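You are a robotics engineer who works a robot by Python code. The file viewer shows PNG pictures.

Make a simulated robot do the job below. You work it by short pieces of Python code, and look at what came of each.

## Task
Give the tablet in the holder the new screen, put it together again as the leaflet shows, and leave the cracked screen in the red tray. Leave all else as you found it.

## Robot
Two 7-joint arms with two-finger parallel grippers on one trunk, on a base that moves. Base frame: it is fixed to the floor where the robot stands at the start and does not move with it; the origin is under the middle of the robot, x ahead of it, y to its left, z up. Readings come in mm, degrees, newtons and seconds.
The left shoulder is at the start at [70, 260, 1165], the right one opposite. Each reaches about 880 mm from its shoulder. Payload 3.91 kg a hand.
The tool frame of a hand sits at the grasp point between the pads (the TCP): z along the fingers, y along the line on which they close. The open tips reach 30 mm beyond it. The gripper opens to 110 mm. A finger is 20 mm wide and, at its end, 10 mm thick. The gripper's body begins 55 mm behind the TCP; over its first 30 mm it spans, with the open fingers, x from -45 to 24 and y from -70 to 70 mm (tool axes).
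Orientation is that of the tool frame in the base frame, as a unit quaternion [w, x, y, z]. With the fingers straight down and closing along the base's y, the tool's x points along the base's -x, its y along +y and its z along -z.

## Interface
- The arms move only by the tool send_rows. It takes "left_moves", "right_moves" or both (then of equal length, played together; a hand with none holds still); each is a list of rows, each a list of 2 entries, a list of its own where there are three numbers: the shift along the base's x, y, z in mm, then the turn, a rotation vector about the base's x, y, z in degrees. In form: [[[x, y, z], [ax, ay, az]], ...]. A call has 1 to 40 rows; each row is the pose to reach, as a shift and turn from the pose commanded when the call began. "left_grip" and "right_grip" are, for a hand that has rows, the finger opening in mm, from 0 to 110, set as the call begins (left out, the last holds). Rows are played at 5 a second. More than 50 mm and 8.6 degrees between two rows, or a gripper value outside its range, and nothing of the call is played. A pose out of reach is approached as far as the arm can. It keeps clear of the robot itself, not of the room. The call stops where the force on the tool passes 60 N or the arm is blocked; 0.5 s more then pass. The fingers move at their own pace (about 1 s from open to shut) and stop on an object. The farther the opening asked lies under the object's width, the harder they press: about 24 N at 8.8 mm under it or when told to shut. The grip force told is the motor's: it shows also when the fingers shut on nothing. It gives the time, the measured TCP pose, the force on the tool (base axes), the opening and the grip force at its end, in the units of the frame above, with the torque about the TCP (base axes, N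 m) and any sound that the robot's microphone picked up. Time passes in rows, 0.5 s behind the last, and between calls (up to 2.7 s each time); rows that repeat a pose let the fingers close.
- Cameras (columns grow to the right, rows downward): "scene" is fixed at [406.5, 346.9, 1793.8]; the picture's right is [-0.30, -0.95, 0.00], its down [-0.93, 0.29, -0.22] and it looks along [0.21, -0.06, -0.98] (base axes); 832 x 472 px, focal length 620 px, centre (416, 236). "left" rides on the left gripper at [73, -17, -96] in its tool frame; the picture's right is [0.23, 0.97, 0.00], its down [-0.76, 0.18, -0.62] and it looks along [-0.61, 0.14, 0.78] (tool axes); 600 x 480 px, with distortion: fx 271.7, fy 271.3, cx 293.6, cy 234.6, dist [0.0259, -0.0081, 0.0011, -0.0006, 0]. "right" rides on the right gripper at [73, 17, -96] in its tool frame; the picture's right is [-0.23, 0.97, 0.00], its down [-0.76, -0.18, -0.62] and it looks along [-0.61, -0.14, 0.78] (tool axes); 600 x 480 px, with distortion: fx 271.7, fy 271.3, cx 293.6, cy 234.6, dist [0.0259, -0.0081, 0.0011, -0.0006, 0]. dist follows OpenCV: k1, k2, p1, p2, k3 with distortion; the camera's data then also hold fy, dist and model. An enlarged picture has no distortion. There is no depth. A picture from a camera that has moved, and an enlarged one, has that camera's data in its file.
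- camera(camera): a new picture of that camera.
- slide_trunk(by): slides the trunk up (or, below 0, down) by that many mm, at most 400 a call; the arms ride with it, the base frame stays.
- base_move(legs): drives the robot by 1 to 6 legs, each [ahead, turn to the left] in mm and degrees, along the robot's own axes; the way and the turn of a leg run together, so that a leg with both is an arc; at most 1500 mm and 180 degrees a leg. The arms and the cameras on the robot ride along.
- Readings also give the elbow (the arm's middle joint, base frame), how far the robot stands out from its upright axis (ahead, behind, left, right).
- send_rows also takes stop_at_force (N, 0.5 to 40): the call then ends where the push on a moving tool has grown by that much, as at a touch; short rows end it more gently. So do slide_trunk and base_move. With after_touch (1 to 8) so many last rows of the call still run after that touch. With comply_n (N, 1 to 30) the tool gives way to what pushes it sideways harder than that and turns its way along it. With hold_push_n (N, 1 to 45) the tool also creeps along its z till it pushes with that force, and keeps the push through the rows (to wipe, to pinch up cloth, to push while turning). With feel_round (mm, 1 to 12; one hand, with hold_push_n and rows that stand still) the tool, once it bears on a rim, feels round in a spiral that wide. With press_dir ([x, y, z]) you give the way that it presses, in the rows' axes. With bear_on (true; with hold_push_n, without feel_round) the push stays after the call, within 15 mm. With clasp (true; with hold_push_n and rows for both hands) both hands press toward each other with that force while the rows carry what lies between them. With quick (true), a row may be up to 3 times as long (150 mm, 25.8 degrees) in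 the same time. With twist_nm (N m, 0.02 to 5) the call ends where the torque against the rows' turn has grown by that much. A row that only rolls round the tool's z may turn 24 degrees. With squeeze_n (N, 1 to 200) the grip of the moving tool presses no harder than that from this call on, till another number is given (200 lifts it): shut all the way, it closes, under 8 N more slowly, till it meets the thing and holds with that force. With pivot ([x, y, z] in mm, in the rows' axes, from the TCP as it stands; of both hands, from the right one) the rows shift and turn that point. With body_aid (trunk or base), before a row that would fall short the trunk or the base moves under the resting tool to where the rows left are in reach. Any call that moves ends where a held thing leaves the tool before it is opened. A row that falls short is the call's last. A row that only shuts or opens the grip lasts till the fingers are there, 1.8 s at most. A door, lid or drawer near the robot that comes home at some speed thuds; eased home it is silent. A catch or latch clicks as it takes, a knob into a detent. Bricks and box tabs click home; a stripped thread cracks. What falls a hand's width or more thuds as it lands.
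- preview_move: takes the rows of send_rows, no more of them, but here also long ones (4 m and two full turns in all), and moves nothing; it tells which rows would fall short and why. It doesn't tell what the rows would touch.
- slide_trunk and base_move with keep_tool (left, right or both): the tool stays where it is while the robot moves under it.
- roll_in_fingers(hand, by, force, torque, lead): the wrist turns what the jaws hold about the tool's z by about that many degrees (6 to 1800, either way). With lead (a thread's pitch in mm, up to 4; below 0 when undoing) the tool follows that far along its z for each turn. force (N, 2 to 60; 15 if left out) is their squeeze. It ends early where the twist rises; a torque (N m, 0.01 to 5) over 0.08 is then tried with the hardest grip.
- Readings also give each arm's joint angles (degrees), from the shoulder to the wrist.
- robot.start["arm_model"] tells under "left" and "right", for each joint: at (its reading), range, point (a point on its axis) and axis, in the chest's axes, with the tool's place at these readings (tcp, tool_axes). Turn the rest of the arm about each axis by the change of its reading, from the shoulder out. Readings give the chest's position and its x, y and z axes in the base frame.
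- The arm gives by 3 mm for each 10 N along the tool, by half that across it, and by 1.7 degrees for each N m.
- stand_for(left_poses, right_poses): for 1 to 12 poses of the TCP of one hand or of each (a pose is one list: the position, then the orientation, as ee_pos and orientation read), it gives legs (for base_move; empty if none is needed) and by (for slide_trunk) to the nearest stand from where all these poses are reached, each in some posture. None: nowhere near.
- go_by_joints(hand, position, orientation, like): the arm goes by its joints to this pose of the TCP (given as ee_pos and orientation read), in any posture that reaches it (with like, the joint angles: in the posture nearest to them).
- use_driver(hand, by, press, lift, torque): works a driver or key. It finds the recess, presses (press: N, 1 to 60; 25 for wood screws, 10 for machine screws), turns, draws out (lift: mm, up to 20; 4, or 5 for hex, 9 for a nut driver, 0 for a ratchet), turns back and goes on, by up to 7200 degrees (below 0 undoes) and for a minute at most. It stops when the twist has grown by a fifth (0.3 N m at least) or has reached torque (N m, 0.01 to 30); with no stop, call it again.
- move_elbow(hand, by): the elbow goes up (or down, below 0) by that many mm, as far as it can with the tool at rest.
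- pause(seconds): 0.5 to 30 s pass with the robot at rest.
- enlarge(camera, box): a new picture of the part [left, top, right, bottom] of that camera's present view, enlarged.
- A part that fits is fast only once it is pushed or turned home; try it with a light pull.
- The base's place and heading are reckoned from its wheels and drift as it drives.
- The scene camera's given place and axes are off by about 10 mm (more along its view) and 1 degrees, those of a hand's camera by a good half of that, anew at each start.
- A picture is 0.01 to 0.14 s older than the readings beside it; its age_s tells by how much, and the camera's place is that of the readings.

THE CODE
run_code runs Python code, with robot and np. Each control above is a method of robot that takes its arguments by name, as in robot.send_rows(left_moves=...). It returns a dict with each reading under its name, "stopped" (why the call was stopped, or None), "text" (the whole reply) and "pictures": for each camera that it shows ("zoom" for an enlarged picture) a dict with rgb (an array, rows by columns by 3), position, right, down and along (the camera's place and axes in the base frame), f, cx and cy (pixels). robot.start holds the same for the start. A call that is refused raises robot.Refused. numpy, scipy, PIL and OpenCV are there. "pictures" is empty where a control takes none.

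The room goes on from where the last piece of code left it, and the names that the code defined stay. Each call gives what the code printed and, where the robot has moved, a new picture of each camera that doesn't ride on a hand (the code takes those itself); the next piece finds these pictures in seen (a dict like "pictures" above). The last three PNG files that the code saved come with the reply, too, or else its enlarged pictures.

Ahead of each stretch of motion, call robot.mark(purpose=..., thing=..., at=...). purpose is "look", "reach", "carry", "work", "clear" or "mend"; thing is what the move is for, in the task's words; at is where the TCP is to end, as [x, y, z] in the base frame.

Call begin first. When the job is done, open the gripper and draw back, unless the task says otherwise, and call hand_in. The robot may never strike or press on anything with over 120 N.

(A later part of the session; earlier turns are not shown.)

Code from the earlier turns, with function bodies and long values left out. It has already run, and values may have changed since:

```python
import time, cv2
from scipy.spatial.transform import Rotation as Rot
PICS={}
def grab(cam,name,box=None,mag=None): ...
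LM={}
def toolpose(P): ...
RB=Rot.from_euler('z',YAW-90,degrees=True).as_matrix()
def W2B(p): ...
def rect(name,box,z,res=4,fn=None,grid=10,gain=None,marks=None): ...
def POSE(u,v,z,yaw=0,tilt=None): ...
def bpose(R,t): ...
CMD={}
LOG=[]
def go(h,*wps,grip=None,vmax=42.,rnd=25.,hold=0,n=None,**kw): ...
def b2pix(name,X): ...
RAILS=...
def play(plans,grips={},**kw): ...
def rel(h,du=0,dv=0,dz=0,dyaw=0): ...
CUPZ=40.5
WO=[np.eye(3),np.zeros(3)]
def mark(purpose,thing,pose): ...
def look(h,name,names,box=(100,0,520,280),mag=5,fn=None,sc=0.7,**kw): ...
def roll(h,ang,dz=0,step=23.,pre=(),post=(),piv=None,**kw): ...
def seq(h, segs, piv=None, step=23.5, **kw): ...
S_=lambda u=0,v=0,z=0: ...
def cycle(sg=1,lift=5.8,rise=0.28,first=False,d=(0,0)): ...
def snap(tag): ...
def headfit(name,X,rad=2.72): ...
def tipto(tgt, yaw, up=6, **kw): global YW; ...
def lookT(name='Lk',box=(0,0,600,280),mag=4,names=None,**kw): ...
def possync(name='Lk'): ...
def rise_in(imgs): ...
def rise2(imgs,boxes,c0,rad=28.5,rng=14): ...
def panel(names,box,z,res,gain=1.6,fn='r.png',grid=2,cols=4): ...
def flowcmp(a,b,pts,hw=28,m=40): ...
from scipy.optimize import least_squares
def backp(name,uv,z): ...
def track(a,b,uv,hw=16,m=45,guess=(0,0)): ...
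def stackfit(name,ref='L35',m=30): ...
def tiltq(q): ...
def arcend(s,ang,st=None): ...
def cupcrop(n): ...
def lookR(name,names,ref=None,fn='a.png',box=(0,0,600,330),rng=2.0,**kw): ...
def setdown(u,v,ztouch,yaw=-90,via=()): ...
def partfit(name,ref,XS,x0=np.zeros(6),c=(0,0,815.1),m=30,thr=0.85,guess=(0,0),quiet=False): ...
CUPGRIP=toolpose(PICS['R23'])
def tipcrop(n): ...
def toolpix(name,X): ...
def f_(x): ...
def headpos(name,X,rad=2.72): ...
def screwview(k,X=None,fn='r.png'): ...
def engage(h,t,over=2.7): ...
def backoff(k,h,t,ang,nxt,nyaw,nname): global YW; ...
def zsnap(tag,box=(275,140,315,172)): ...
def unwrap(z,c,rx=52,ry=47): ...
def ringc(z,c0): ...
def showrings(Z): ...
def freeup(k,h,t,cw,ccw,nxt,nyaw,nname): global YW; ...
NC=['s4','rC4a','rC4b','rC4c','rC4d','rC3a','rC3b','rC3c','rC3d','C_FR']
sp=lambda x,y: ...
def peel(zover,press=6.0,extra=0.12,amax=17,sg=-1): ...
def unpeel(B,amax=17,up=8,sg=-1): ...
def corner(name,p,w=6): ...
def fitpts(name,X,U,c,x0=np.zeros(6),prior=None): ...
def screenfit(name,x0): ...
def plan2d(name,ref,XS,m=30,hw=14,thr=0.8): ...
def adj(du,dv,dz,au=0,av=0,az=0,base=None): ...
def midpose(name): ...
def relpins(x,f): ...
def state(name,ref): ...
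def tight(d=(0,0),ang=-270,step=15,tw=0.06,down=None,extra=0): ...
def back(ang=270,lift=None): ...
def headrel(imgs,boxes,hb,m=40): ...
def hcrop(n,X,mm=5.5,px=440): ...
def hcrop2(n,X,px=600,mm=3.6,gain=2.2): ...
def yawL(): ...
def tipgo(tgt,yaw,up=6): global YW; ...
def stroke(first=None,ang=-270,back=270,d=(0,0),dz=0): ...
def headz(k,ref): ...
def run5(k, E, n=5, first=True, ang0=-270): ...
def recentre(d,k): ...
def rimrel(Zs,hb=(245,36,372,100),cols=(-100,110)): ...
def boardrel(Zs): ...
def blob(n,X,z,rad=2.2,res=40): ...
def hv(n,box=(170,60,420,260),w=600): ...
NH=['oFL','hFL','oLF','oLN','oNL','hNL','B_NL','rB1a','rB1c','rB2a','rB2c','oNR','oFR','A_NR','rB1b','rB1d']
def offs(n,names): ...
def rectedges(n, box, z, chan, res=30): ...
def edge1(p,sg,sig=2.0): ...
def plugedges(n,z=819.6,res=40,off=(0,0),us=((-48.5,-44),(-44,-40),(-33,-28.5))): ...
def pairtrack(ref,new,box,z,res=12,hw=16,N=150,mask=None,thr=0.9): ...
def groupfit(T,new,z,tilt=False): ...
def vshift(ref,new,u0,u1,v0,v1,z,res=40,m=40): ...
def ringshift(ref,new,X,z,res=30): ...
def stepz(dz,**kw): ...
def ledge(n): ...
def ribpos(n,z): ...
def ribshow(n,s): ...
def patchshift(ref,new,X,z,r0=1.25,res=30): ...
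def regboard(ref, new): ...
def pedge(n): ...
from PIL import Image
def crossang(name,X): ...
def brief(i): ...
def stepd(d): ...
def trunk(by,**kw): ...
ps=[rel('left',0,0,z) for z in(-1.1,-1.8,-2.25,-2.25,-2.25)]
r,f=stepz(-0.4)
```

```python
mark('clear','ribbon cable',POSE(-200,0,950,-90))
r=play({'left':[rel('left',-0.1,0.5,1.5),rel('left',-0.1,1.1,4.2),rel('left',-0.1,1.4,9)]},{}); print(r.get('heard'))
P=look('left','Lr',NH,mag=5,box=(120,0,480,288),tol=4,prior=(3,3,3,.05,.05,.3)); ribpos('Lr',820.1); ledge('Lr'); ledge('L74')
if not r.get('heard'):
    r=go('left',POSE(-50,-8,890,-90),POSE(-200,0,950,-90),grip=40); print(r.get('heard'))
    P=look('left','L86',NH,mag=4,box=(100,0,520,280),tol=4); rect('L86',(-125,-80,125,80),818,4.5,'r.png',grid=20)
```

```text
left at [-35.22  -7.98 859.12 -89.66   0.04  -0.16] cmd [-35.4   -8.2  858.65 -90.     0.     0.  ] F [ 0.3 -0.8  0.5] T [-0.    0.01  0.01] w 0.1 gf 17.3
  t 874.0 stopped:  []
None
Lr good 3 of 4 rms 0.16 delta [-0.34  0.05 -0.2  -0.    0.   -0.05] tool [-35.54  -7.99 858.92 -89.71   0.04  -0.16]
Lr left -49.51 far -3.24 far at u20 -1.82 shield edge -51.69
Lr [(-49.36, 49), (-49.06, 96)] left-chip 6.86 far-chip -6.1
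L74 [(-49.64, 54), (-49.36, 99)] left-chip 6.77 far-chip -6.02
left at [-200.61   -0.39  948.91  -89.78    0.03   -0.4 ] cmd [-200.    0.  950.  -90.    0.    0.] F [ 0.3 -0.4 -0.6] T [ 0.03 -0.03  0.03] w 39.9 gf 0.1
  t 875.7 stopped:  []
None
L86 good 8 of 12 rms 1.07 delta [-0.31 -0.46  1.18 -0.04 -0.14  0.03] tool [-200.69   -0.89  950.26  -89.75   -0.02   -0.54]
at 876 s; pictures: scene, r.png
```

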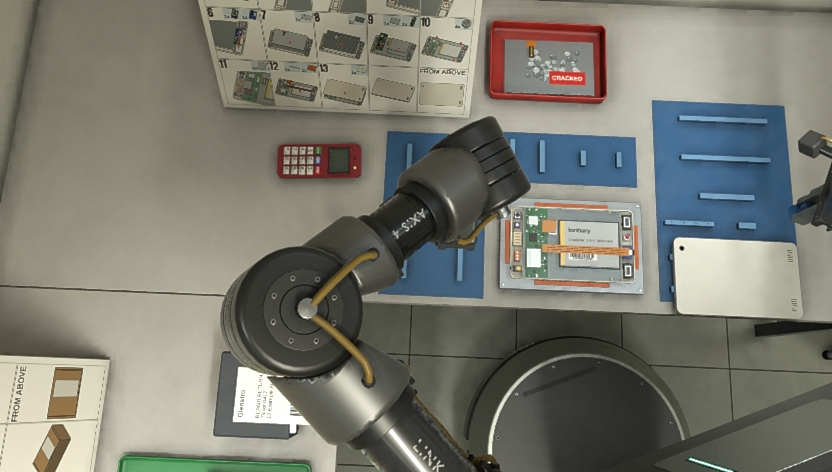

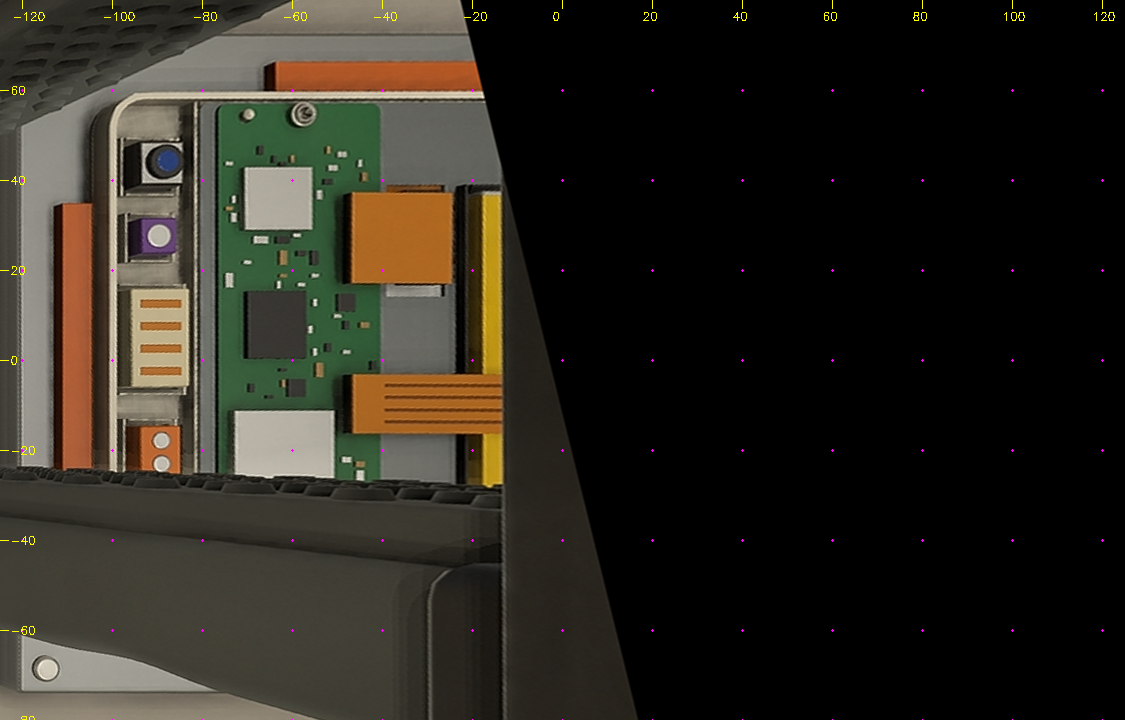

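```python
def briefR(i):
    a,kw,r=LOG[i]
    if not(isinstance(a,dict) and 'right_moves' in a): return None
    m=a['right_moves']; last=RB.T@WO[0]@np.array(m[-1][0])
    f=(RB.T@WO[0]@np.array(r.get('right_mean force',r.get('right_ft_force')))).round(1); pp=W2B(WO[0]@np.array(r['right_ee_pos'])+WO[1]).round(1)
    return f"{i} n={len(m)} last={last.round(1)} rot={np.round(m[-1][1],1)} g={a.get('right_grip')} {kw} st={str(r.get('stopped'))[:12]} {r.get('heard') or ''} F={f} p={pp}"
L_=[b for b in map(briefR,range(len(LOG))) if b]
print('\n'.join(L_[:36])); print('...'); print('\n'.join(L_[-24:]))
```

```text
0 n=17 last=[ 228.   276.7 -108.2] rot=[  -0.    -0.  -109.2] g=60 {} st=None  F=[-0.1 -0.9  0.3] p=[410.  105.9 925.9]
1 n=6 last=[ 17.7  -0.9 -86.1] rot=[ 0.  0. -0.] g=34 {} st=None  F=[ 0.3  0.2 -0.3] p=[427.  103.5 839.2]
2 n=3 last=[0. 0. 0.] rot=[0. 0. 0.] g=0 {} st=None  F=[ 0.2 -0.1  0. ] p=[427.  103.6 839. ]
3 n=4 last=[0. 0. 8.] rot=[0. 0. 0.] g=None {'stop_at_force': 6} st=None  F=[ 0.5 -0.  -0.8] p=[427.6 103.7 847.4]
4 n=14 last=[-427.5 -103.5   46.7] rot=[0. 0. 0.] g=None {} st=None  F=[-0.3  0.2  0.4] p=[  2.6   0.4 893.1]
5 n=3 last=[ -1.6   0.6 -25.9] rot=[-0.1 -0.  -0.2] g=None {} st=None  F=[ 0.9 -0.4  0.2] p=[ -1.7   1.9 867.3]
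6 n=7 last=[  0.   0. -10.] rot=[-0. -0.  0.] g=None {'stop_at_force': 9} st=stopped in r  F=[-0.4  0.1  0.2] p=[ -1.7   1.8 861.9]
7 n=6 last=[0. 0. 3.] rot=[0. 0. 0.] g=None {} st=None  F=[-0.  -0.  -3.8] p=[ -2.5   1.2 864.1]
8 n=8 last=[ 0.  0. 12.] rot=[0. 0. 0.] g=None {'stop_at_force': 25} st=None  F=[ 0.4  0.3 -3.3] p=[ -3.3   1.1 876.1]
9 n=8 last=[  0.3   0.  -16. ] rot=[0. 0. 0.] g=None {'stop_at_force': 5} st=None  F=[ 0.6  0.1 -2.2] p=[ -2.2   1.8 862.7]
11 n=3 last=[ 0.  0. -1.] rot=[0. 0. 0.] g=None {} st=None  F=[-1.  -0.   0.8] p=[ -1.9   1.7 862.7]
13 n=4 last=[0.5 0.  3.5] rot=[0. 0. 0.] g=None {} st=None  F=[ 1.4 -0.  -3.3] p=[ -2.1   1.8 862.8]
14 n=4 last=[0.5 0.  3.5] rot=[0. 0. 0.] g=None {} st=None  F=[ 2.1 -0.4 -6.5] p=[ -1.    1.8 864.9]
15 n=4 last=[-1.  -0.  -7.5] rot=[0. 0. 0.] g=None {} st=None  F=[ 6.6 -1.  10.1] p=[ -1.1   1.8 864.9]
17 n=3 last=[ 0.  -1.4 -0. ] rot=[-0.7 -1.9  0. ] g=None {} st=None  F=[1.6 0.  5. ] p=[ -1.4  -0.6 862.7]
18 n=3 last=[ 0.  -1.4 -0.1] rot=[-0.7 -1.9  0. ] g=None {} st=None  F=[-0.1 -0.9  6.4] p=[ -2.   -0.9 863.6]
19 n=5 last=[0. 0. 7.] rot=[ 0.  0. -0.] g=None {} st=None  F=[-2.5  0.6 -3.8] p=[ -0.   -0.8 867.3]
20 n=5 last=[-0.   2.8 -6.9] rot=[1.3 3.8 0. ] g=None {} st=None  F=[-2.1  0.8  3.5] p=[ -1.1   1.5 863.4]
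23 n=4 last=[2. 0. 7.] rot=[0. 0. 0.] g=None {} st=None pop F=[ 0.9  1.4 -0.9] p=[ -2.2   0.7 865.5]
24 n=5 last=[ 0.  0. 18.] rot=[0. 0. 0.] g=None {'stop_at_force': 10} st=None  F=[-4.5  1.1 -3. ] p=[ -5.3   0.8 883.3]
25 n=8 last=[-3. -0.  0.] rot=[0. 0. 0.] g=None {} st=None  F=[ 0.1 -1.  -0.2] p=[ -0.1   0.9 885.3]
26 n=11 last=[263.2 -39.   -1. ] rot=[-0.  0.  0.] g=None {} st=None  F=[ 0.5 -0.  -1.2] p=[262.1 -37.5 883.5]
27 n=4 last=[  3.  -5. -21.] rot=[0. 0. 0.] g=None {} st=None  F=[0.3 0.4 0.5] p=[264.3 -43.4 862.7]
28 n=10 last=[  0.   0. -18.] rot=[0. 0. 0.] g=None {'stop_at_force': 6} st=stopped in r  F=[-0.1 -0.   0.9] p=[264.2 -41.9 856.2]
29 n=6 last=[-0.  11.7 -1.4] rot=[ 5.3 15.1 -0. ] g=None {} st=None  F=[ 1.3 -0.5  8.5] p=[263.4 -31.6 856.9]
30 n=4 last=[ 0.  0. 10.] rot=[0. 0. 0.] g=None {} st=None  F=[-0.2  1.  -0.7] p=[261.9 -29.8 864. ]
31 n=9 last=[205.5  41.1  99.9] rot=[ -3.3 -15.7  14.9] g=None {} st=None  F=[ 1.   0.1 -0.6] p=[469.3  10.4 964. ]
36 n=17 last=[-553.2  116.9  -95.9] rot=[ 35.4 -13.8   4.2] g=None {} st=None  F=[0.9 0.3 0.7] p=[ 66.3  17.  869.5]
37 n=3 last=[ 0.2  3.1 -5.7] rot=[0.1 0.1 0. ] g=None {} st=None  F=[-0.3  0.1  0.3] p=[ 67.3  19.7 862.9]
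38 n=6 last=[0. 0. 0.] rot=[0. 0. 0.] g=None {'hold_push_n': 15, 'press_dir': [0, 0, -1], 'bear_on': True} st=None  F=[ 0.7 -0.9 12.2] p=[ 65.7  19.1 860.1]
50 n=16 last=[493.3 -97.8  90. ] rot=[-35.5  13.7  -3.9] g=None {} st=None  F=[-0.6 -0.6 -0.1] p=[559.9 -78.6 940.7]
110 n=8 last=[-106.6 -143.3  -74.6] rot=[ -0.1   0.1 -41. ] g=None {} st=None  F=[ 0.3  0.2 -0.6] p=[ 26.5  -0.1 867.1]
111 n=7 last=[  0.    0.  -10.5] rot=[0. 0. 0.] g=None {'stop_at_force': 9} st=None  F=[ 0.5 -0.2  8.2] p=[ 26.3   0.7 859. ]
113 n=7 last=[-100.6  150.3   -7.3] rot=[0. 0. 0.] g=None {} st=None  F=[ 0.8  1.3 -1.1] p=[-74.1 151.2 856. ]
114 n=8 last=[ 0.  11.7 -3.2] rot=[ 5.3 15.1 -0. ] g=None {} st=None  F=[ 0.3 -0.9  9.4] p=[-74.5 161.5 859. ]
115 n=3 last=[ 0.  0. 12.] rot=[0. 0. 0.] g=None {} st=None  F=[-0.2 -0.5 -0.6] p=[-74.5 161.6 866.5]
...
161 n=7 last=[ -0.  -12.5  -3.5] rot=[ -5.7 -16.    0. ] g=None {} st=None  F=[ 1.4  0.9 10.7] p=[-30.7 305.5 847. ]
162 n=4 last=[ 0.   0.  15.2] rot=[0. 0. 0.] g=None {} st=None  F=[-0.6  0.6 -0.8] p=[-30.9 306.7 857.2]
163 n=14 last=[-193.2 -329.     4.3] rot=[ 5.7 16.  -0. ] g=None {} st=None  F=[-0.7  0.4  0.6] p=[-224.7  -23.4  861. ]
164 n=5 last=[  1.4  -0.  -10.2] rot=[0. 0. 0.] g=None {} st=None  F=[-2.6  1.1  4.4] p=[-224.1  -23.4  852.5]
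165 n=10 last=[225.1  24.4  12.6] rot=[0. 0. 0.] g=None {} st=None  F=[-1.1  0.  -1.1] p=[  2.1   1.1 862.4]
166 n=9 last=[-1.4 -0.7 -9.7] rot=[0.  0.  0.2] g=None {} st=None  F=[0.6 0.2 1.7] p=[  0.8  -0.4 854.3]
167 n=7 last=[ 0.  12.5 -3.9] rot=[ 5.7 16.  -0. ] g=None {} st=None  F=[ 1.5 -3.2 15. ] p=[  1.1  12.3 855.6]
168 n=4 last=[ 0.   0.  15.5] rot=[0. 0. 0.] g=None {} st=None  F=[0.5 0.3 1.4] p=[  0.1  12.2 866.5]
169 n=12 last=[260.5 178.7  -6.9] rot=[ -5.7 -16.   -0.2] g=None {} st=None  F=[ 0.1  0.8 -0.1] p=[262.4 190.4 857.9]
170 n=5 last=[ -1.   -0.3 -10. ] rot=[0. 0. 0.] g=None {} st=None  F=[ 1.1 -0.5  6.2] p=[260.4 190.3 850.3]
171 n=13 last=[-261.6 -191.2   15. ] rot=[0.  0.  0.2] g=None {} st=None  F=[ 0.1 -0.8  0. ] p=[ -1.9   0.6 862.7]
172 n=4 last=[ 0.3  0.7 -4.2] rot=[0.4 0.1 0.2] g=None {} st=None  F=[-0.2 -1.  -0.2] p=[ -2.3   1.1 858.1]
173 n=3 last=[-0.1  0.7 -0.2] rot=[-0.  -0.  -0.1] g=None {} st=None  F=[ 0.9 -0.2 -2.3] p=[ -0.2   1.8 857.9]
174 n=2 last=[ 0.  -0.5 -0.1] rot=[-0.  -0.1 -0. ] g=None {} st=None  F=[ 1.   0.5 -1.8] p=[ -0.4   1.7 858.4]
175 n=6 last=[ 0.1 -0.8 -1.3] rot=[0.  0.  0.1] g=None {} st=None  F=[ 0.5 -0.3 -0.9] p=[ -2.5  -0.5 858.8]
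176 n=7 last=[-0.1  0.2 -3.6] rot=[-0.2  0.1 -0. ] g=None {} st=None  F=[0.6 0.3 3.1] p=[ -1.3  -0.7 855.7]
177 n=7 last=[ -0.  -12.5  -3.1] rot=[ -5.7 -16.   -0. ] g=None {} st=None  F=[ 2.   2.  15.6] p=[ -2.7 -12.4 857.6]
178 n=4 last=[ 0.   0.  15.5] rot=[0. 0. 0.] g=None {} st=None  F=[0.4 0.  0.3] p=[ -1.3 -12.7 867. ]
179 n=8 last=[-71.  156.6  -4.9] rot=[ 5.6 15.9 -0.4] g=None {} st=None  F=[-0.3  0.4 -0.5] p=[-72.8 144.6 862.6]
180 n=6 last=[  0.2  -0.9 -11.5] rot=[0. 0. 0.] g=None {} st=None  F=[ 1.4 -0.4  7.9] p=[-72.3 143.2 853.5]
181 n=8 last=[ 100.4 -144.8   13.7] rot=[0. 0. 0.] g=None {} st=None  F=[ 0.5 -0.3 -0.8] p=[ 28.5  -2.2 863.2]
182 n=5 last=[-0.4  1.5 -5.4] rot=[0. 0. 0.] g=None {} st=None  F=[-0.9  0.5  1.4] p=[ 27.1  -0.4 859.5]
183 n=7 last=[ 0.  12.5 -5.6] rot=[ 5.7 16.   0. ] g=None {} st=None  F=[ 1.9 -0.7 16. ] p=[ 27.2  11.4 860.7]
184 n=9 last=[115.6  53.5  81.7] rot=[ -5.7 -16.   -0. ] g=None {} st=None  F=[-0.6 -1.2  0.2] p=[140.3  65.  933.4]
at 876 s; pictures: none, as the robot has not moved
```

```python
P=grab('scene','S17',box=[480,170,832,340],mag=6)
rect('S17',(-130,-130,400,100),817,3,'r.png',grid=20)
for n in ['R1','R2','R3','R4','R5','R6']: print(n,bpose(*toolpose(PICS[n])),PICS[n]['rgb'].shape)
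def small(n,w=800):
    im=PICS[n]['rgb']; im=cv2.resize(im,(w,int(w*im.shape[0]/im.shape[1])),interpolation=cv2.INTER_AREA); o=np.zeros((520,w,3),np.uint8); o[:min(520,len(im))]=im[:520]; cv2.putText(o,n,(5,22),0,0.7,(0,255,255),2); return o
Image.fromarray(np.vstack([np.hstack([small('R2'),small('R3')]),np.hstack([small('R4'),small('R5')])])).save('a.png')
```

```text
R1 [410.61 104.31 925.21 -89.83  -0.05   0.19] (1351, 2368, 3)
R2 [428.1  103.84 839.81 -89.84  -0.05   0.09] (955, 1197, 3)
R3 [  1.38  -0.54 893.07 -89.76  -0.05   0.11] (1311, 2368, 3)
R4 [ -1.51   0.36 864.5  -90.06  -0.15  -0.13] (1192, 2369, 3)
R5 [264.61 -42.3  856.49 -90.1    0.05   0.15] (892, 1780, 3)
R6 [ 67.89  15.89 867.31 -89.98   0.15  37.99] (1112, 2370, 3)
at 876 s; pictures: r.png, a.png
```

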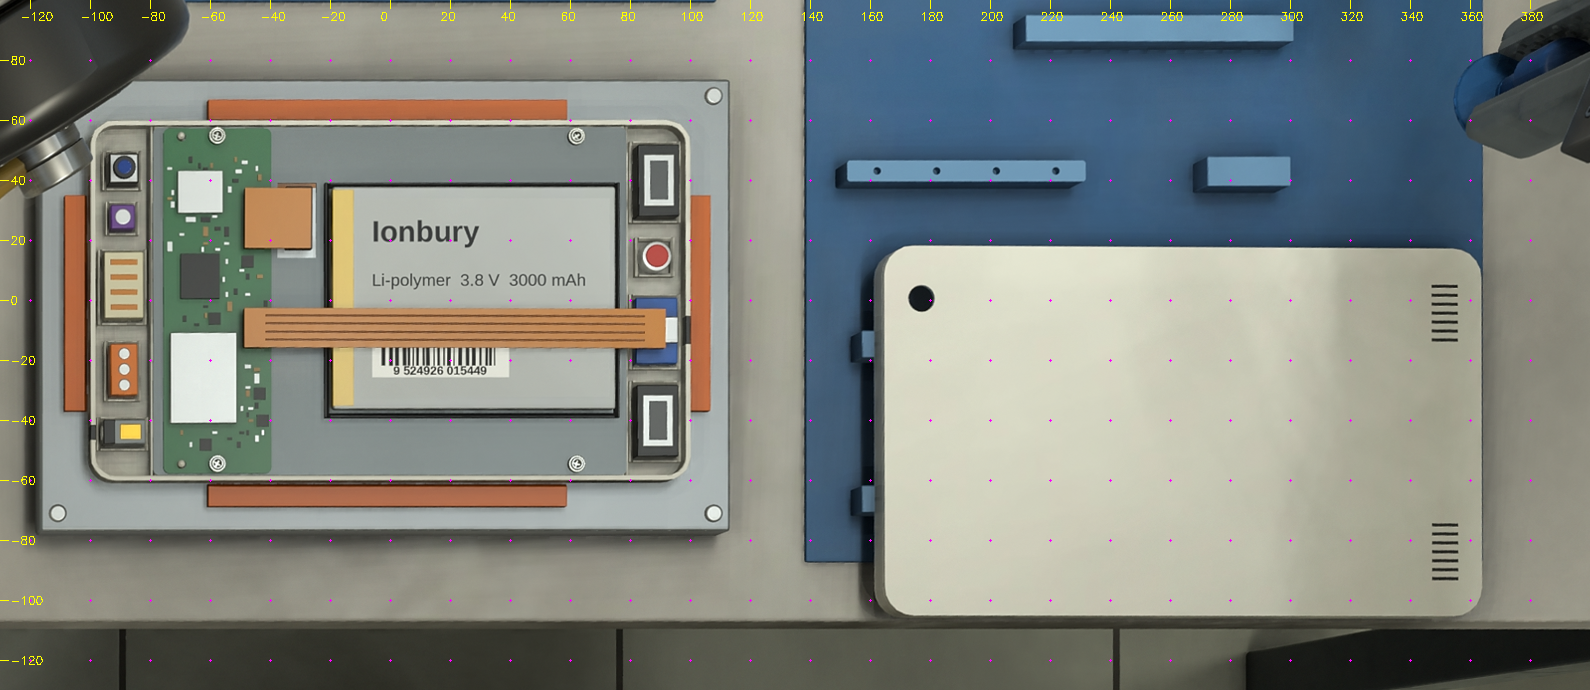

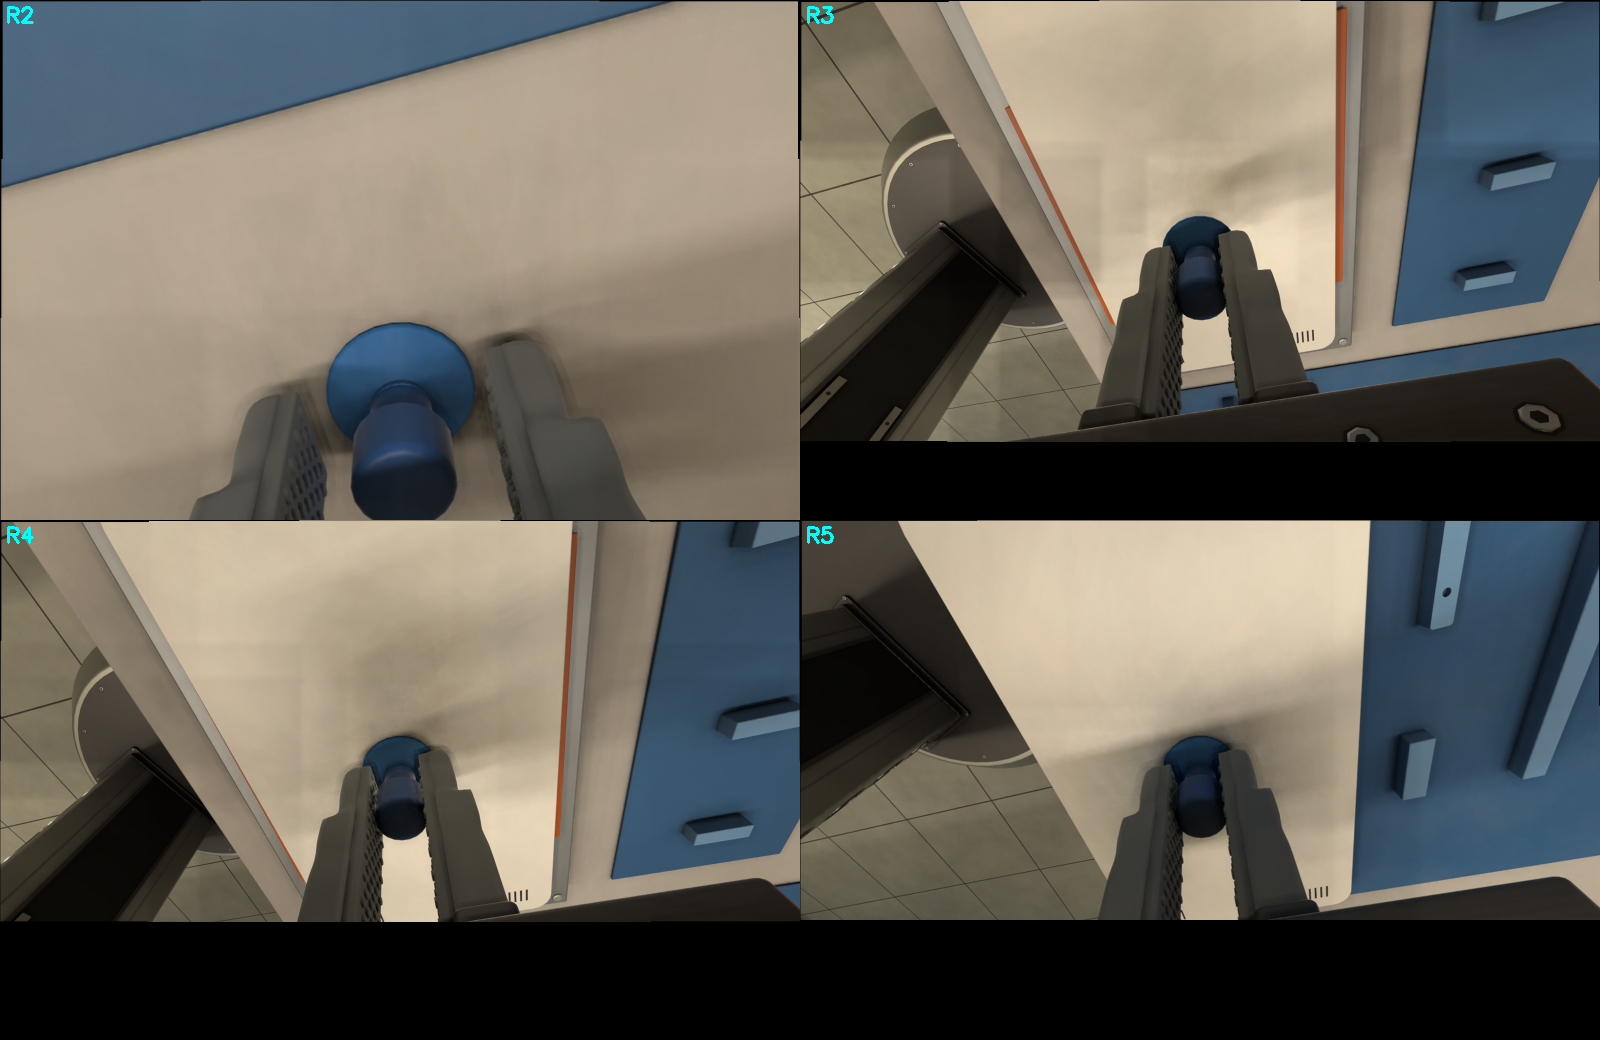

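```python
print(RAILS); print({k:W2B(v).round(1).tolist() for k,v in LM.items() if k.startswith(('rC','C_','s','h','o'))})
P=lookR('R55',NC,fn='a.png',rng=3.0)
print(bpose(CMD['right'][1],CMD['right'][0]))
rect('R4',(-90,-80,125,80),822.3,5,'r.png',grid=10)
```

```text
{'A1': (-274.5, -266.5, 78, 162), 'A2': (-184.5, -176.5, 78, 162), 'B1': (-101.5, -93.5, 122, 178), 'B2': (-51.5, -43, 122, 178), 'B3': (18, 26, 136.5, 162.5), 'B4': (78, 86, 136.5, 162.5), 'C6': (187.5, 337.5, 225.5, 233.5), 'C5': (187.5, 337.5, 155.5, 163.5), 'C4': (215, 305.5, 88, 96.5), 'C3': (276, 304, 39, 49)}
{'C_FL': [144.9, 265.0, 799.5], 'C_FR': [374.9, 265.0, 799.6], 'C_NL': [144.9, -85.2, 799.5], 'C_NR': [374.8, -85.2, 799.6], 'hFL': [-110.0, 70.1, 810.8], 'hFR': [110.0, 70.0, 810.8], 'hNL': [-110.0, -70.1, 810.8], 'hNR': [110.0, -70.1, 810.8], 's1': [165.0, 45.0, 810.4], 's2': [185.0, 45.0, 810.4], 's3': [205.0, 44.9, 810.4], 's4': [225.0, 44.9, 810.4], 'rC6a': [336.9, 225.9, 810.1], 'rC6b': [336.8, 233.8, 810.1], 'rC6c': [187.1, 226.1, 810.1], 'rC6d': [187.1, 233.7, 810.1], 'rC5a': [336.8, 156.1, 810.1], 'rC5b': [336.8, 163.7, 810.1], 'rC5c': [187.1, 156.0, 810.1], 'rC5d': [187.1, 163.7, 810.1], 'rC4a': [304.8, 88.6, 810.1], 'rC4b': [304.8, 97.3, 810.1], 'rC4c': [215.2, 88.5, 810.1], 'rC4d': [215.0, 97.2, 810.1], 'rC3a': [303.8, 40.0, 810.1], 'rC3b': [303.8, 49.7, 810.1], 'rC3c': [276.1, 39.9, 810.1], 'rC3d': [276.0, 49.7, 810.1], 'oFL': [-59.9, 68.0, 813.1], 'oFR': [60.1, 68.0, 813.1], 'oLF': [-108.0, 36.0, 813.1], 'oLN': [-108.5, -36.1, 813.0], 'oNL': [-60.0, -68.1, 813.0], 'oNR': [60.0, -68.0, 813.1]}
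R55 good 7 of 7 rms 0.4 delta [-1.59 -0.53 -0.7  -0.01  0.    0.04] tool [ 318.24   44.48  936.32 -112.86   -0.73   -0.24]
[ 320.18   45.05  938.   -112.86    0.      0.  ]
at 876 s; pictures: a.png, r.png
```

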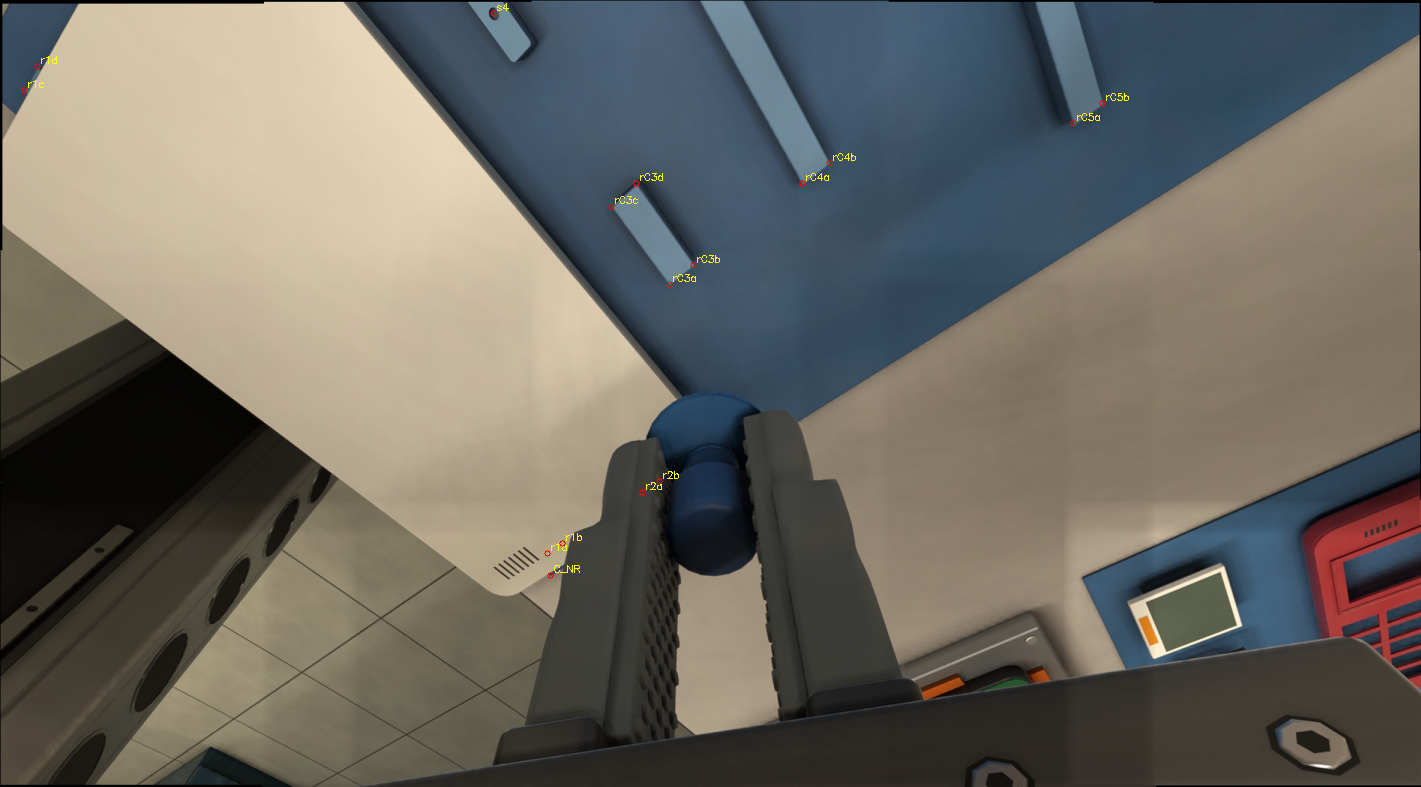

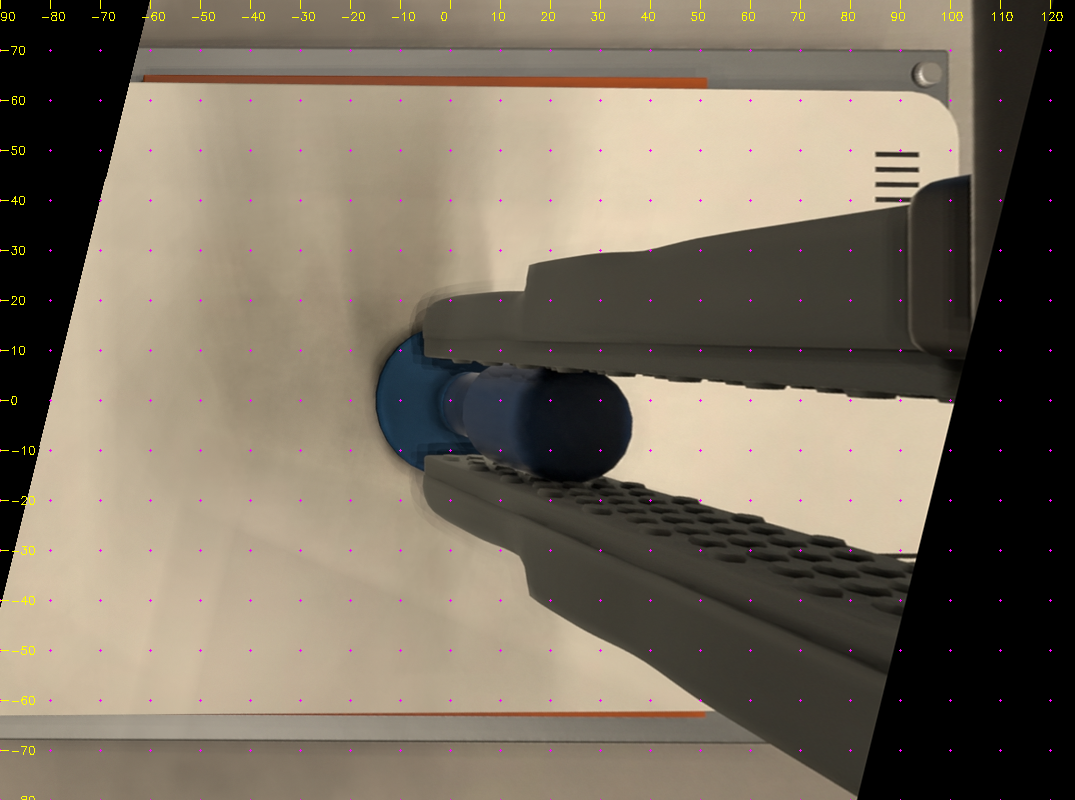

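```python
a=rect('S0',(-120,-80,120,80),822.3,5,'r.png',grid=10)
b=rect('R3',(-90,-80,125,80),822.3,5,'r2.png',grid=10)
c=rect('L2',(-125,-80,0,80),822.3,5,'a.png',grid=10)
```

```text
at 876 s; pictures: r.png, r2.png, a.png
```

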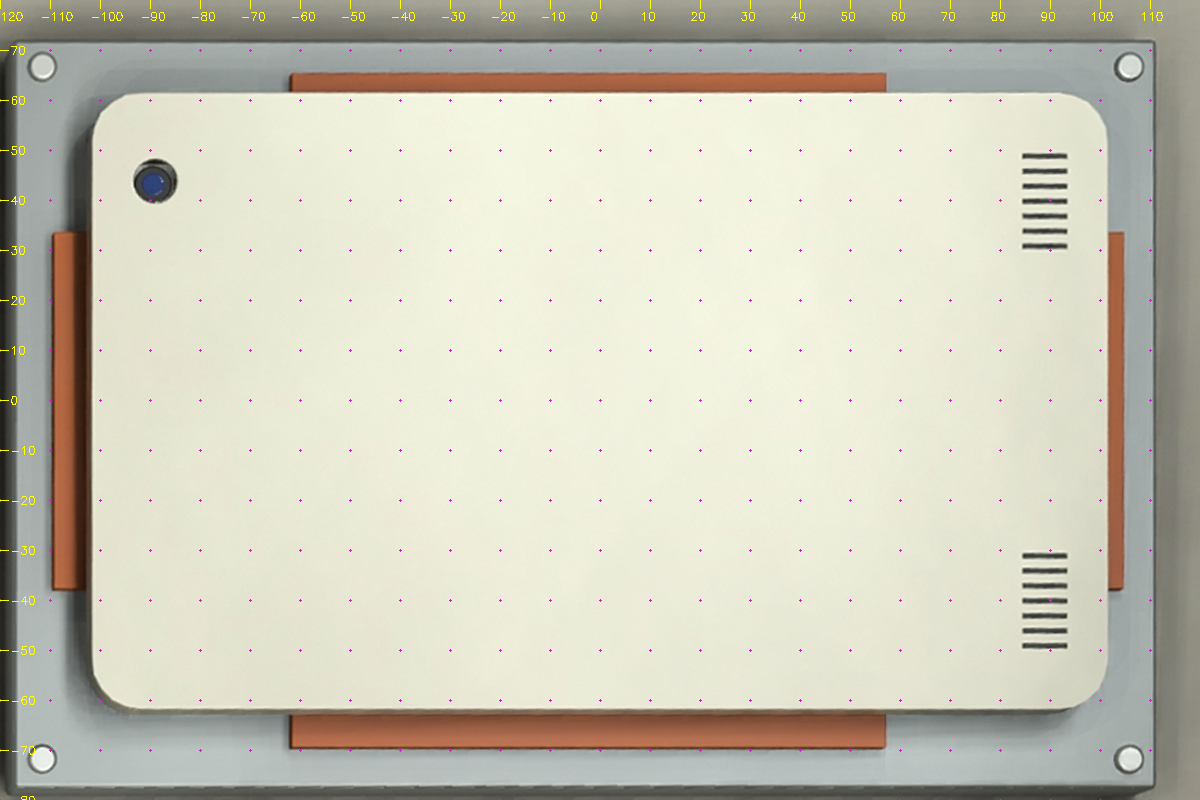

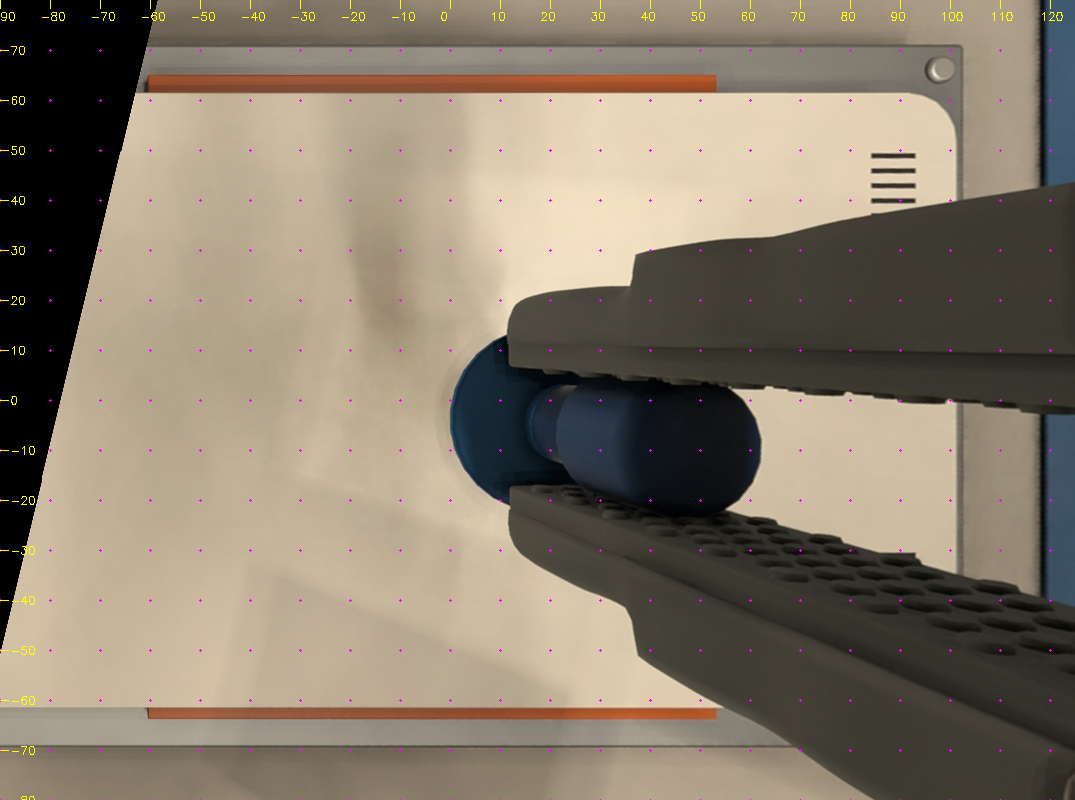

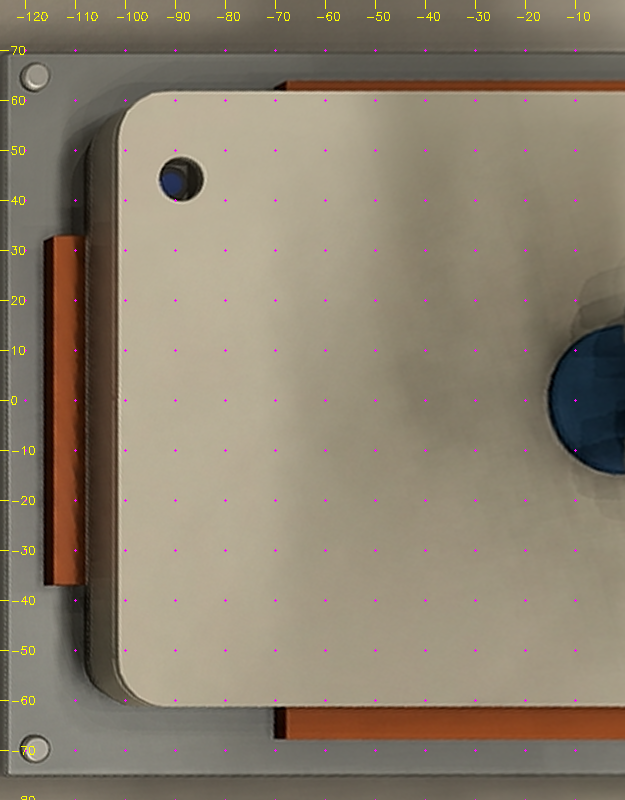

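```python
def covmodel():
    X=[];N=[];K=[]
    for u in np.arange(-88,89,4.):
        for s in(1,-1): X.append([u,s*61.5,0]); N.append([0,s,0]); K.append('far' if s>0 else 'near')
    for v in np.arange(-48,49,3.):
        for s in(1,-1): X.append([s*101.5,v,0]); N.append([s,0,0]); K.append('right' if s>0 else 'left')
    for v in np.arange(31,50,3.):
        for s in(1,-1):
            X.append([84.5,s*v,0]); N.append([1,0,0]); K.append('slotL'); X.append([93.5,s*v,0]); N.append([-1,0,0]); K.append('slotR')
            X.append([89,s*v-0.5,0]); N.append([0,1,0]); K.append('slotv'); X.append([89,s*v+0.5,0]); N.append([0,-1,0]); K.append('slotv')
    for a in np.radians(np.arange(0,360,30)):
        d=np.array([np.cos(a),np.sin(a),0]); X.append(np.array([-89,44,0])+4.45*d); N.append(-d); K.append('hole')
    return np.array(X,float),np.array(N,float),np.array(K)
CX,CN,CK=covmodel()
CT=lambda x,Y:np.atleast_2d(Y)@Rot.from_rotvec(np.radians(x[3:])).as_matrix().T+x[:3]
def covedges(name,x,rng=2.5,skip=()):
    P=PICS[name]; g=cv2.GaussianBlur(P['rgb'][...,0].astype(np.float32),(0,0),0.8); H,W=g.shape; out=[]
    for X,N,K in zip(CX,CN,CK):
        if K in skip: continue
        r_=min(rng,1.2) if K=='slotv' else rng; s=np.arange(-r_-0.6,r_+0.61,0.05)
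        uv=b2pix(name,CT(x,X+s[:,None]*N)).astype(np.float32)
        if not(uv[:,0].min()>3 and uv[:,0].max()<W-4 and uv[:,1].min()>3 and uv[:,1].max()<H-4): continue
        p=cv2.remap(g,uv[None,:,0],uv[None,:,1],cv2.INTER_LINEAR)[0]
        if p.min()<1: continue
        d=p[:-6]-p[6:]; i=int(d.argmax())
        if i<4 or i>len(d)-5 or d[i]<7 or p[max(0,i-8):i+1].max()<120: continue
        j=np.arange(max(0,i-8),min(len(d),i+9)); w=np.clip(d[j]-0.5*d[i],0,None); si=(w*s[j+3]).sum()/w.sum()
        q=b2pix(name,CT(x,X+si*N))[0]; t=np.cross(N,[0,0,1]); tq=b2pix(name,CT(x,X+si*N+t))[0]-q; n=np.array([-tq[1],tq[0]]); n/=np.linalg.norm(n)
        k=(b2pix(name,CT(x,X+(si+1)*N))[0]-q)@n
        out.append((X,q,n/k,K,si))
    return out
def covfit(names,x0,sig=(9,9,9,3,3,3),rngs=(2.5,1.2,0.8),skip={},fn=None,quiet=False):
    x0=np.array(x0,float); x=x0.copy(); sig=np.array(sig,float)
    for rng in rngs:
        E={n:covedges(n,x,rng,skip.get(n,())) for n in names}
        A={n:(np.array([e[0] for e in E[n]]),np.array([e[1] for e in E[n]]),np.array([e[2] for e in E[n]])) for n in names if E[n]}
        res=lambda x:{n:((b2pix(n,CT(x,a[0]))-a[1])*a[2]).sum(1) for n,a in A.items()}
        s=least_squares(lambda x:np.r_[np.concatenate(list(res(x).values()))/0.15,(x-x0)/sig*2],x,loss='soft_l1'); x=s.x
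    R_=res(x)
    if not quiet:
        for n in A:
            k=np.array([e[3] for e in E[n]]); print(' ',n,{K:(int((k==K).sum()),round(float(-np.median(R_[n][k==K])),2)) for K in dict.fromkeys(k)})
        print('cover',x.round(2),'sd',np.sqrt(np.diag(np.linalg.inv(s.jac.T@s.jac))).round(2))
    if fn:
        n=names[0]; o=PICS[n]['rgb'].copy()
        for e,r_ in zip(E[n],R_[n]): cv2.circle(o,tuple(int(round(c)) for c in e[1]),4,(0,255,0) if abs(r_)<0.25 else (255,0,0),-1)
        Image.fromarray(cv2.resize(o,None,fx=0.5,fy=0.5,interpolation=cv2.INTER_AREA)).save(fn)
    return x
x=covfit(['S0'],[0,0,822.3,0,0,0],sig=(9,9,.05,.02,.02,3))
x=covfit(['R3'],[0,0,822.3,0,0,0],sig=(9,9,.05,.02,.02,3))
x=covfit(['R3'],[0,0,822.3,0,0,0])
x=covfit(['R3','S0'],[0,0,822.3,0,0,0])
x=covfit(['R55','S17'],[264.5,-43.5,816,0,2,-0.35],rngs=(4,2,1,0.8),fn='a.png')
x=covfit(['R5'],x)
```

```text
S0 {np.str_('far'): (45, 0.11), np.str_('near'): (45, 0.1), np.str_('right'): (33, 0.06), np.str_('left'): (33, 0.06), np.str_('slotL'): (14, 0.01), np.str_('slotR'): (14, 0.04), np.str_('slotv'): (28, -0.03), np.str_('hole'): (12, 0.04)}
cover [ -0.13  -0.11 822.33   0.01  -0.01  -0.01] sd [0.02 0.02 0.05 0.02 0.01 0.01]
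  R3 {np.str_('near'): (36, -0.04), np.str_('far'): (38, -0.02), np.str_('right'): (15, 0.07), np.str_('slotR'): (5, 0.19), np.str_('slotv'): (10, -0.02), np.str_('slotL'): (5, -0.02)}
cover [ -0.28   0.03 822.24  -0.    -0.    -0.02] sd [0.07 0.02 0.05 0.01 0.01 0.02]
  R3 {np.str_('near'): (36, 0.0), np.str_('far'): (38, 0.01), np.str_('right'): (15, 0.03), np.str_('slotR'): (5, 0.13), np.str_('slotv'): (10, -0.02), np.str_('slotL'): (5, 0.06)}
cover [ -0.3    0.04 822.13  -0.08  -0.09  -0.01] sd [0.13 0.03 0.05 0.07 0.06 0.02]
  R3 {np.str_('near'): (36, -0.01), np.str_('far'): (38, 0.05), np.str_('right'): (15, 0.01), np.str_('slotR'): (5, 0.38), np.str_('slotv'): (10, 0.01), np.str_('slotL'): (5, -0.2)}
  S0 {np.str_('far'): (45, 0.07), np.str_('near'): (45, 0.1), np.str_('right'): (33, 0.09), np.str_('left'): (33, 0.07), np.str_('slotL'): (14, 0.05), np.str_('slotR'): (14, 0.01), np.str_('slotv'): (28, -0.02), np.str_('hole'): (12, 0.04)}
cover [ -0.09  -0.06 822.11   0.16  -0.02   0.01] sd [0.02 0.02 0.04 0.05 0.02 0.01]
  R55 {np.str_('near'): (45, 0.05), np.str_('far'): (33, 0.09), np.str_('right'): (9, 0.16), np.str_('left'): (13, -0.06), np.str_('slotL'): (7, 0.11), np.str_('slotR'): (7, 0.02), np.str_('slotv'): (14, 0.0)}
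  S17 {np.str_('far'): (45, 0.12), np.str_('near'): (45, 0.14), np.str_('right'): (33, -0.02), np.str_('left'): (33, 0.04), np.str_('slotL'): (14, 0.01), np.str_('slotR'): (14, 0.1), np.str_('slotv'): (28, 0.0), np.str_('hole'): (12, 0.08)}
cover [265.68 -43.26 814.84  -0.12   1.86   0.11] sd [0.02 0.02 0.03 0.03 0.01 0.01]
  R5 {np.str_('near'): (35, 0.0), np.str_('far'): (38, 0.0), np.str_('right'): (2, 0.04), np.str_('slotv'): (11, -0.02), np.str_('slotL'): (4, 0.06), np.str_('slotR'): (3, 0.12)}
cover [265.71 -42.07 816.14   0.08   1.88   0.08] sd [0.31 0.11 0.07 0.23 0.05 0.02]
at 876 s; pictures: a.png
```

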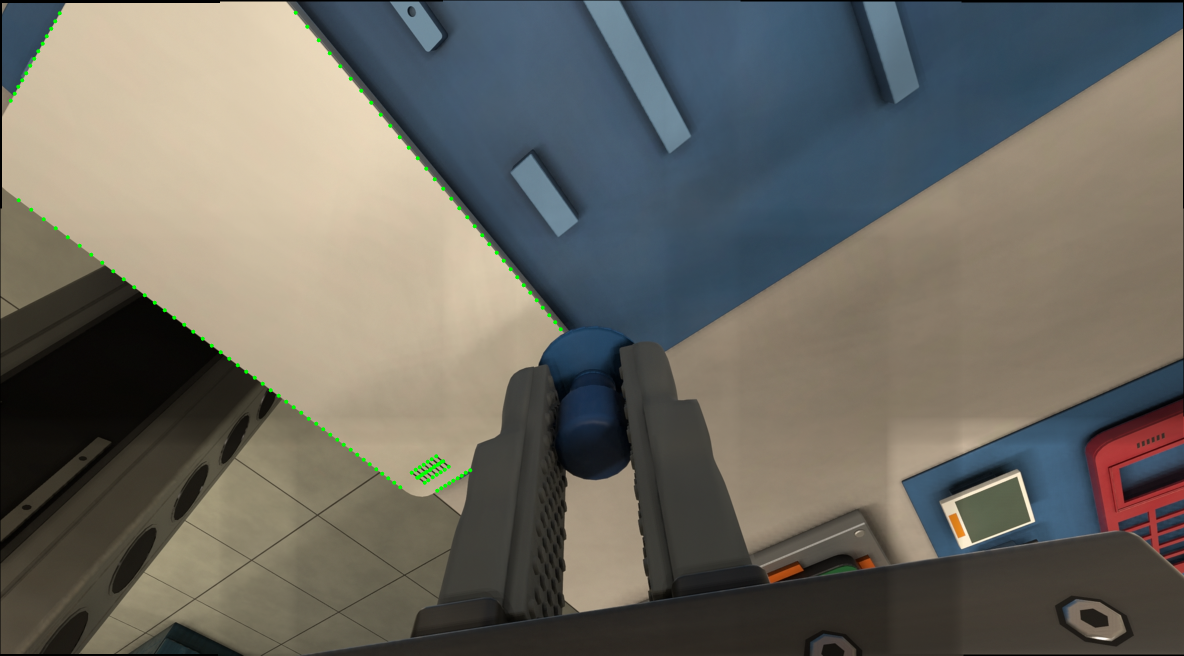

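```python
print(CUPGRIP,CUPZ)
def rimprof(name,side,c,hw=6,z=817.3,res=25):
    if side in 'fn':
        s=1 if side=='f' else -1; im=rect(name,(c-hw,s*59.3-3.5,c+hw,s*59.3+3.5),z,res).astype(np.float32); p=im[...,2].mean(1)[::-1]; x=s*59.3-3.5+(np.arange(len(p))+1)/res
    else:
        s=1 if side=='r' else -1; im=rect(name,(s*99.3-3.5,c-hw,s*99.3+3.5,c+hw),z,res).astype(np.float32); p=im[...,2].mean(0); x=s*99.3-3.5+np.arange(len(p))/res
    return x,p
import PIL.ImageDraw
def plots(L,fn):
    im=np.full((260*((len(L)+3)//4),1400,3),255,np.uint8)
    for i,(tag,x,p) in enumerate(L):
        ox,oy=350*(i%4),260*(i//4); pts=np.c_[ox+(x-x[0])*48,oy+250-p*0.9].astype(np.int32); cv2.polylines(im,[pts],False,(0,0,200),1); cv2.putText(im,tag,(ox+5,oy+14),0,0.5,(0,0,0),1)
        for t_ in np.arange(np.ceil(x[0]),x[-1]): xx=int(ox+(t_-x[0])*48); cv2.line(im,(xx,oy+20),(xx,oy+250),(220,220,220),1); cv2.putText(im,'%d'%t_,(xx-10,oy+255),0,0.35,(0,0,0),1)
    Image.fromarray(im).save(fn)
L_=[]
for side,cs in(('f',(-72,72)),('n',(-72,72)),('l',(-25,10)),('r',(-43,43))):
    for c in cs: L_.append((f'S17 {side} {c}',)+rimprof('S17',side,c))
L_+=[('L86 f -72',)+rimprof('L86','f',-72),('L86 f -30',)+rimprof('L86','f',-30),('L86 l 0',)+rimprof('L86','l',0),('L86 l 42',)+rimprof('L86','l',42)]
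plots(L_,'a.png')
o=offs('S17',['hFR','hNL','hNR','oFL','oFR','oLN','oNL','oNR']); o=offs('S0',['hFR','hNL','hNR','oFL','oFR','oLN','oNL','oNR'])
```

```text
(array([[ 0.33,  0.94, -0.  ],
       [ 0.94, -0.33, -0.  ],
       [-0.  ,  0.  , -1.  ]]), array([532.42,  46.53, 855.33])) 40.5
hFR [ 0.06 -0.09]; hNL [0.06 0.04]; hNR [0.06 0.03]; oFL [-0.29  0.04]; oFR [0.04 0.07]; oLN [ 0.15 -0.23]; oNL [-0.37 -0.27]; oNR [-0.01 -0.25]; 
hFR [ 0.05 -0.04]; hNL [ 0.06 -0.  ]; hNR [0.05 0.  ]; oFL [-0.81 -3.7 ]; oFR [ 0.28 -3.63]; oLN [ 0.97 -0.26]; oNL [-0.36 -0.31]; oNR [-0.13 -0.26];
at 876 s; pictures: a.png
```

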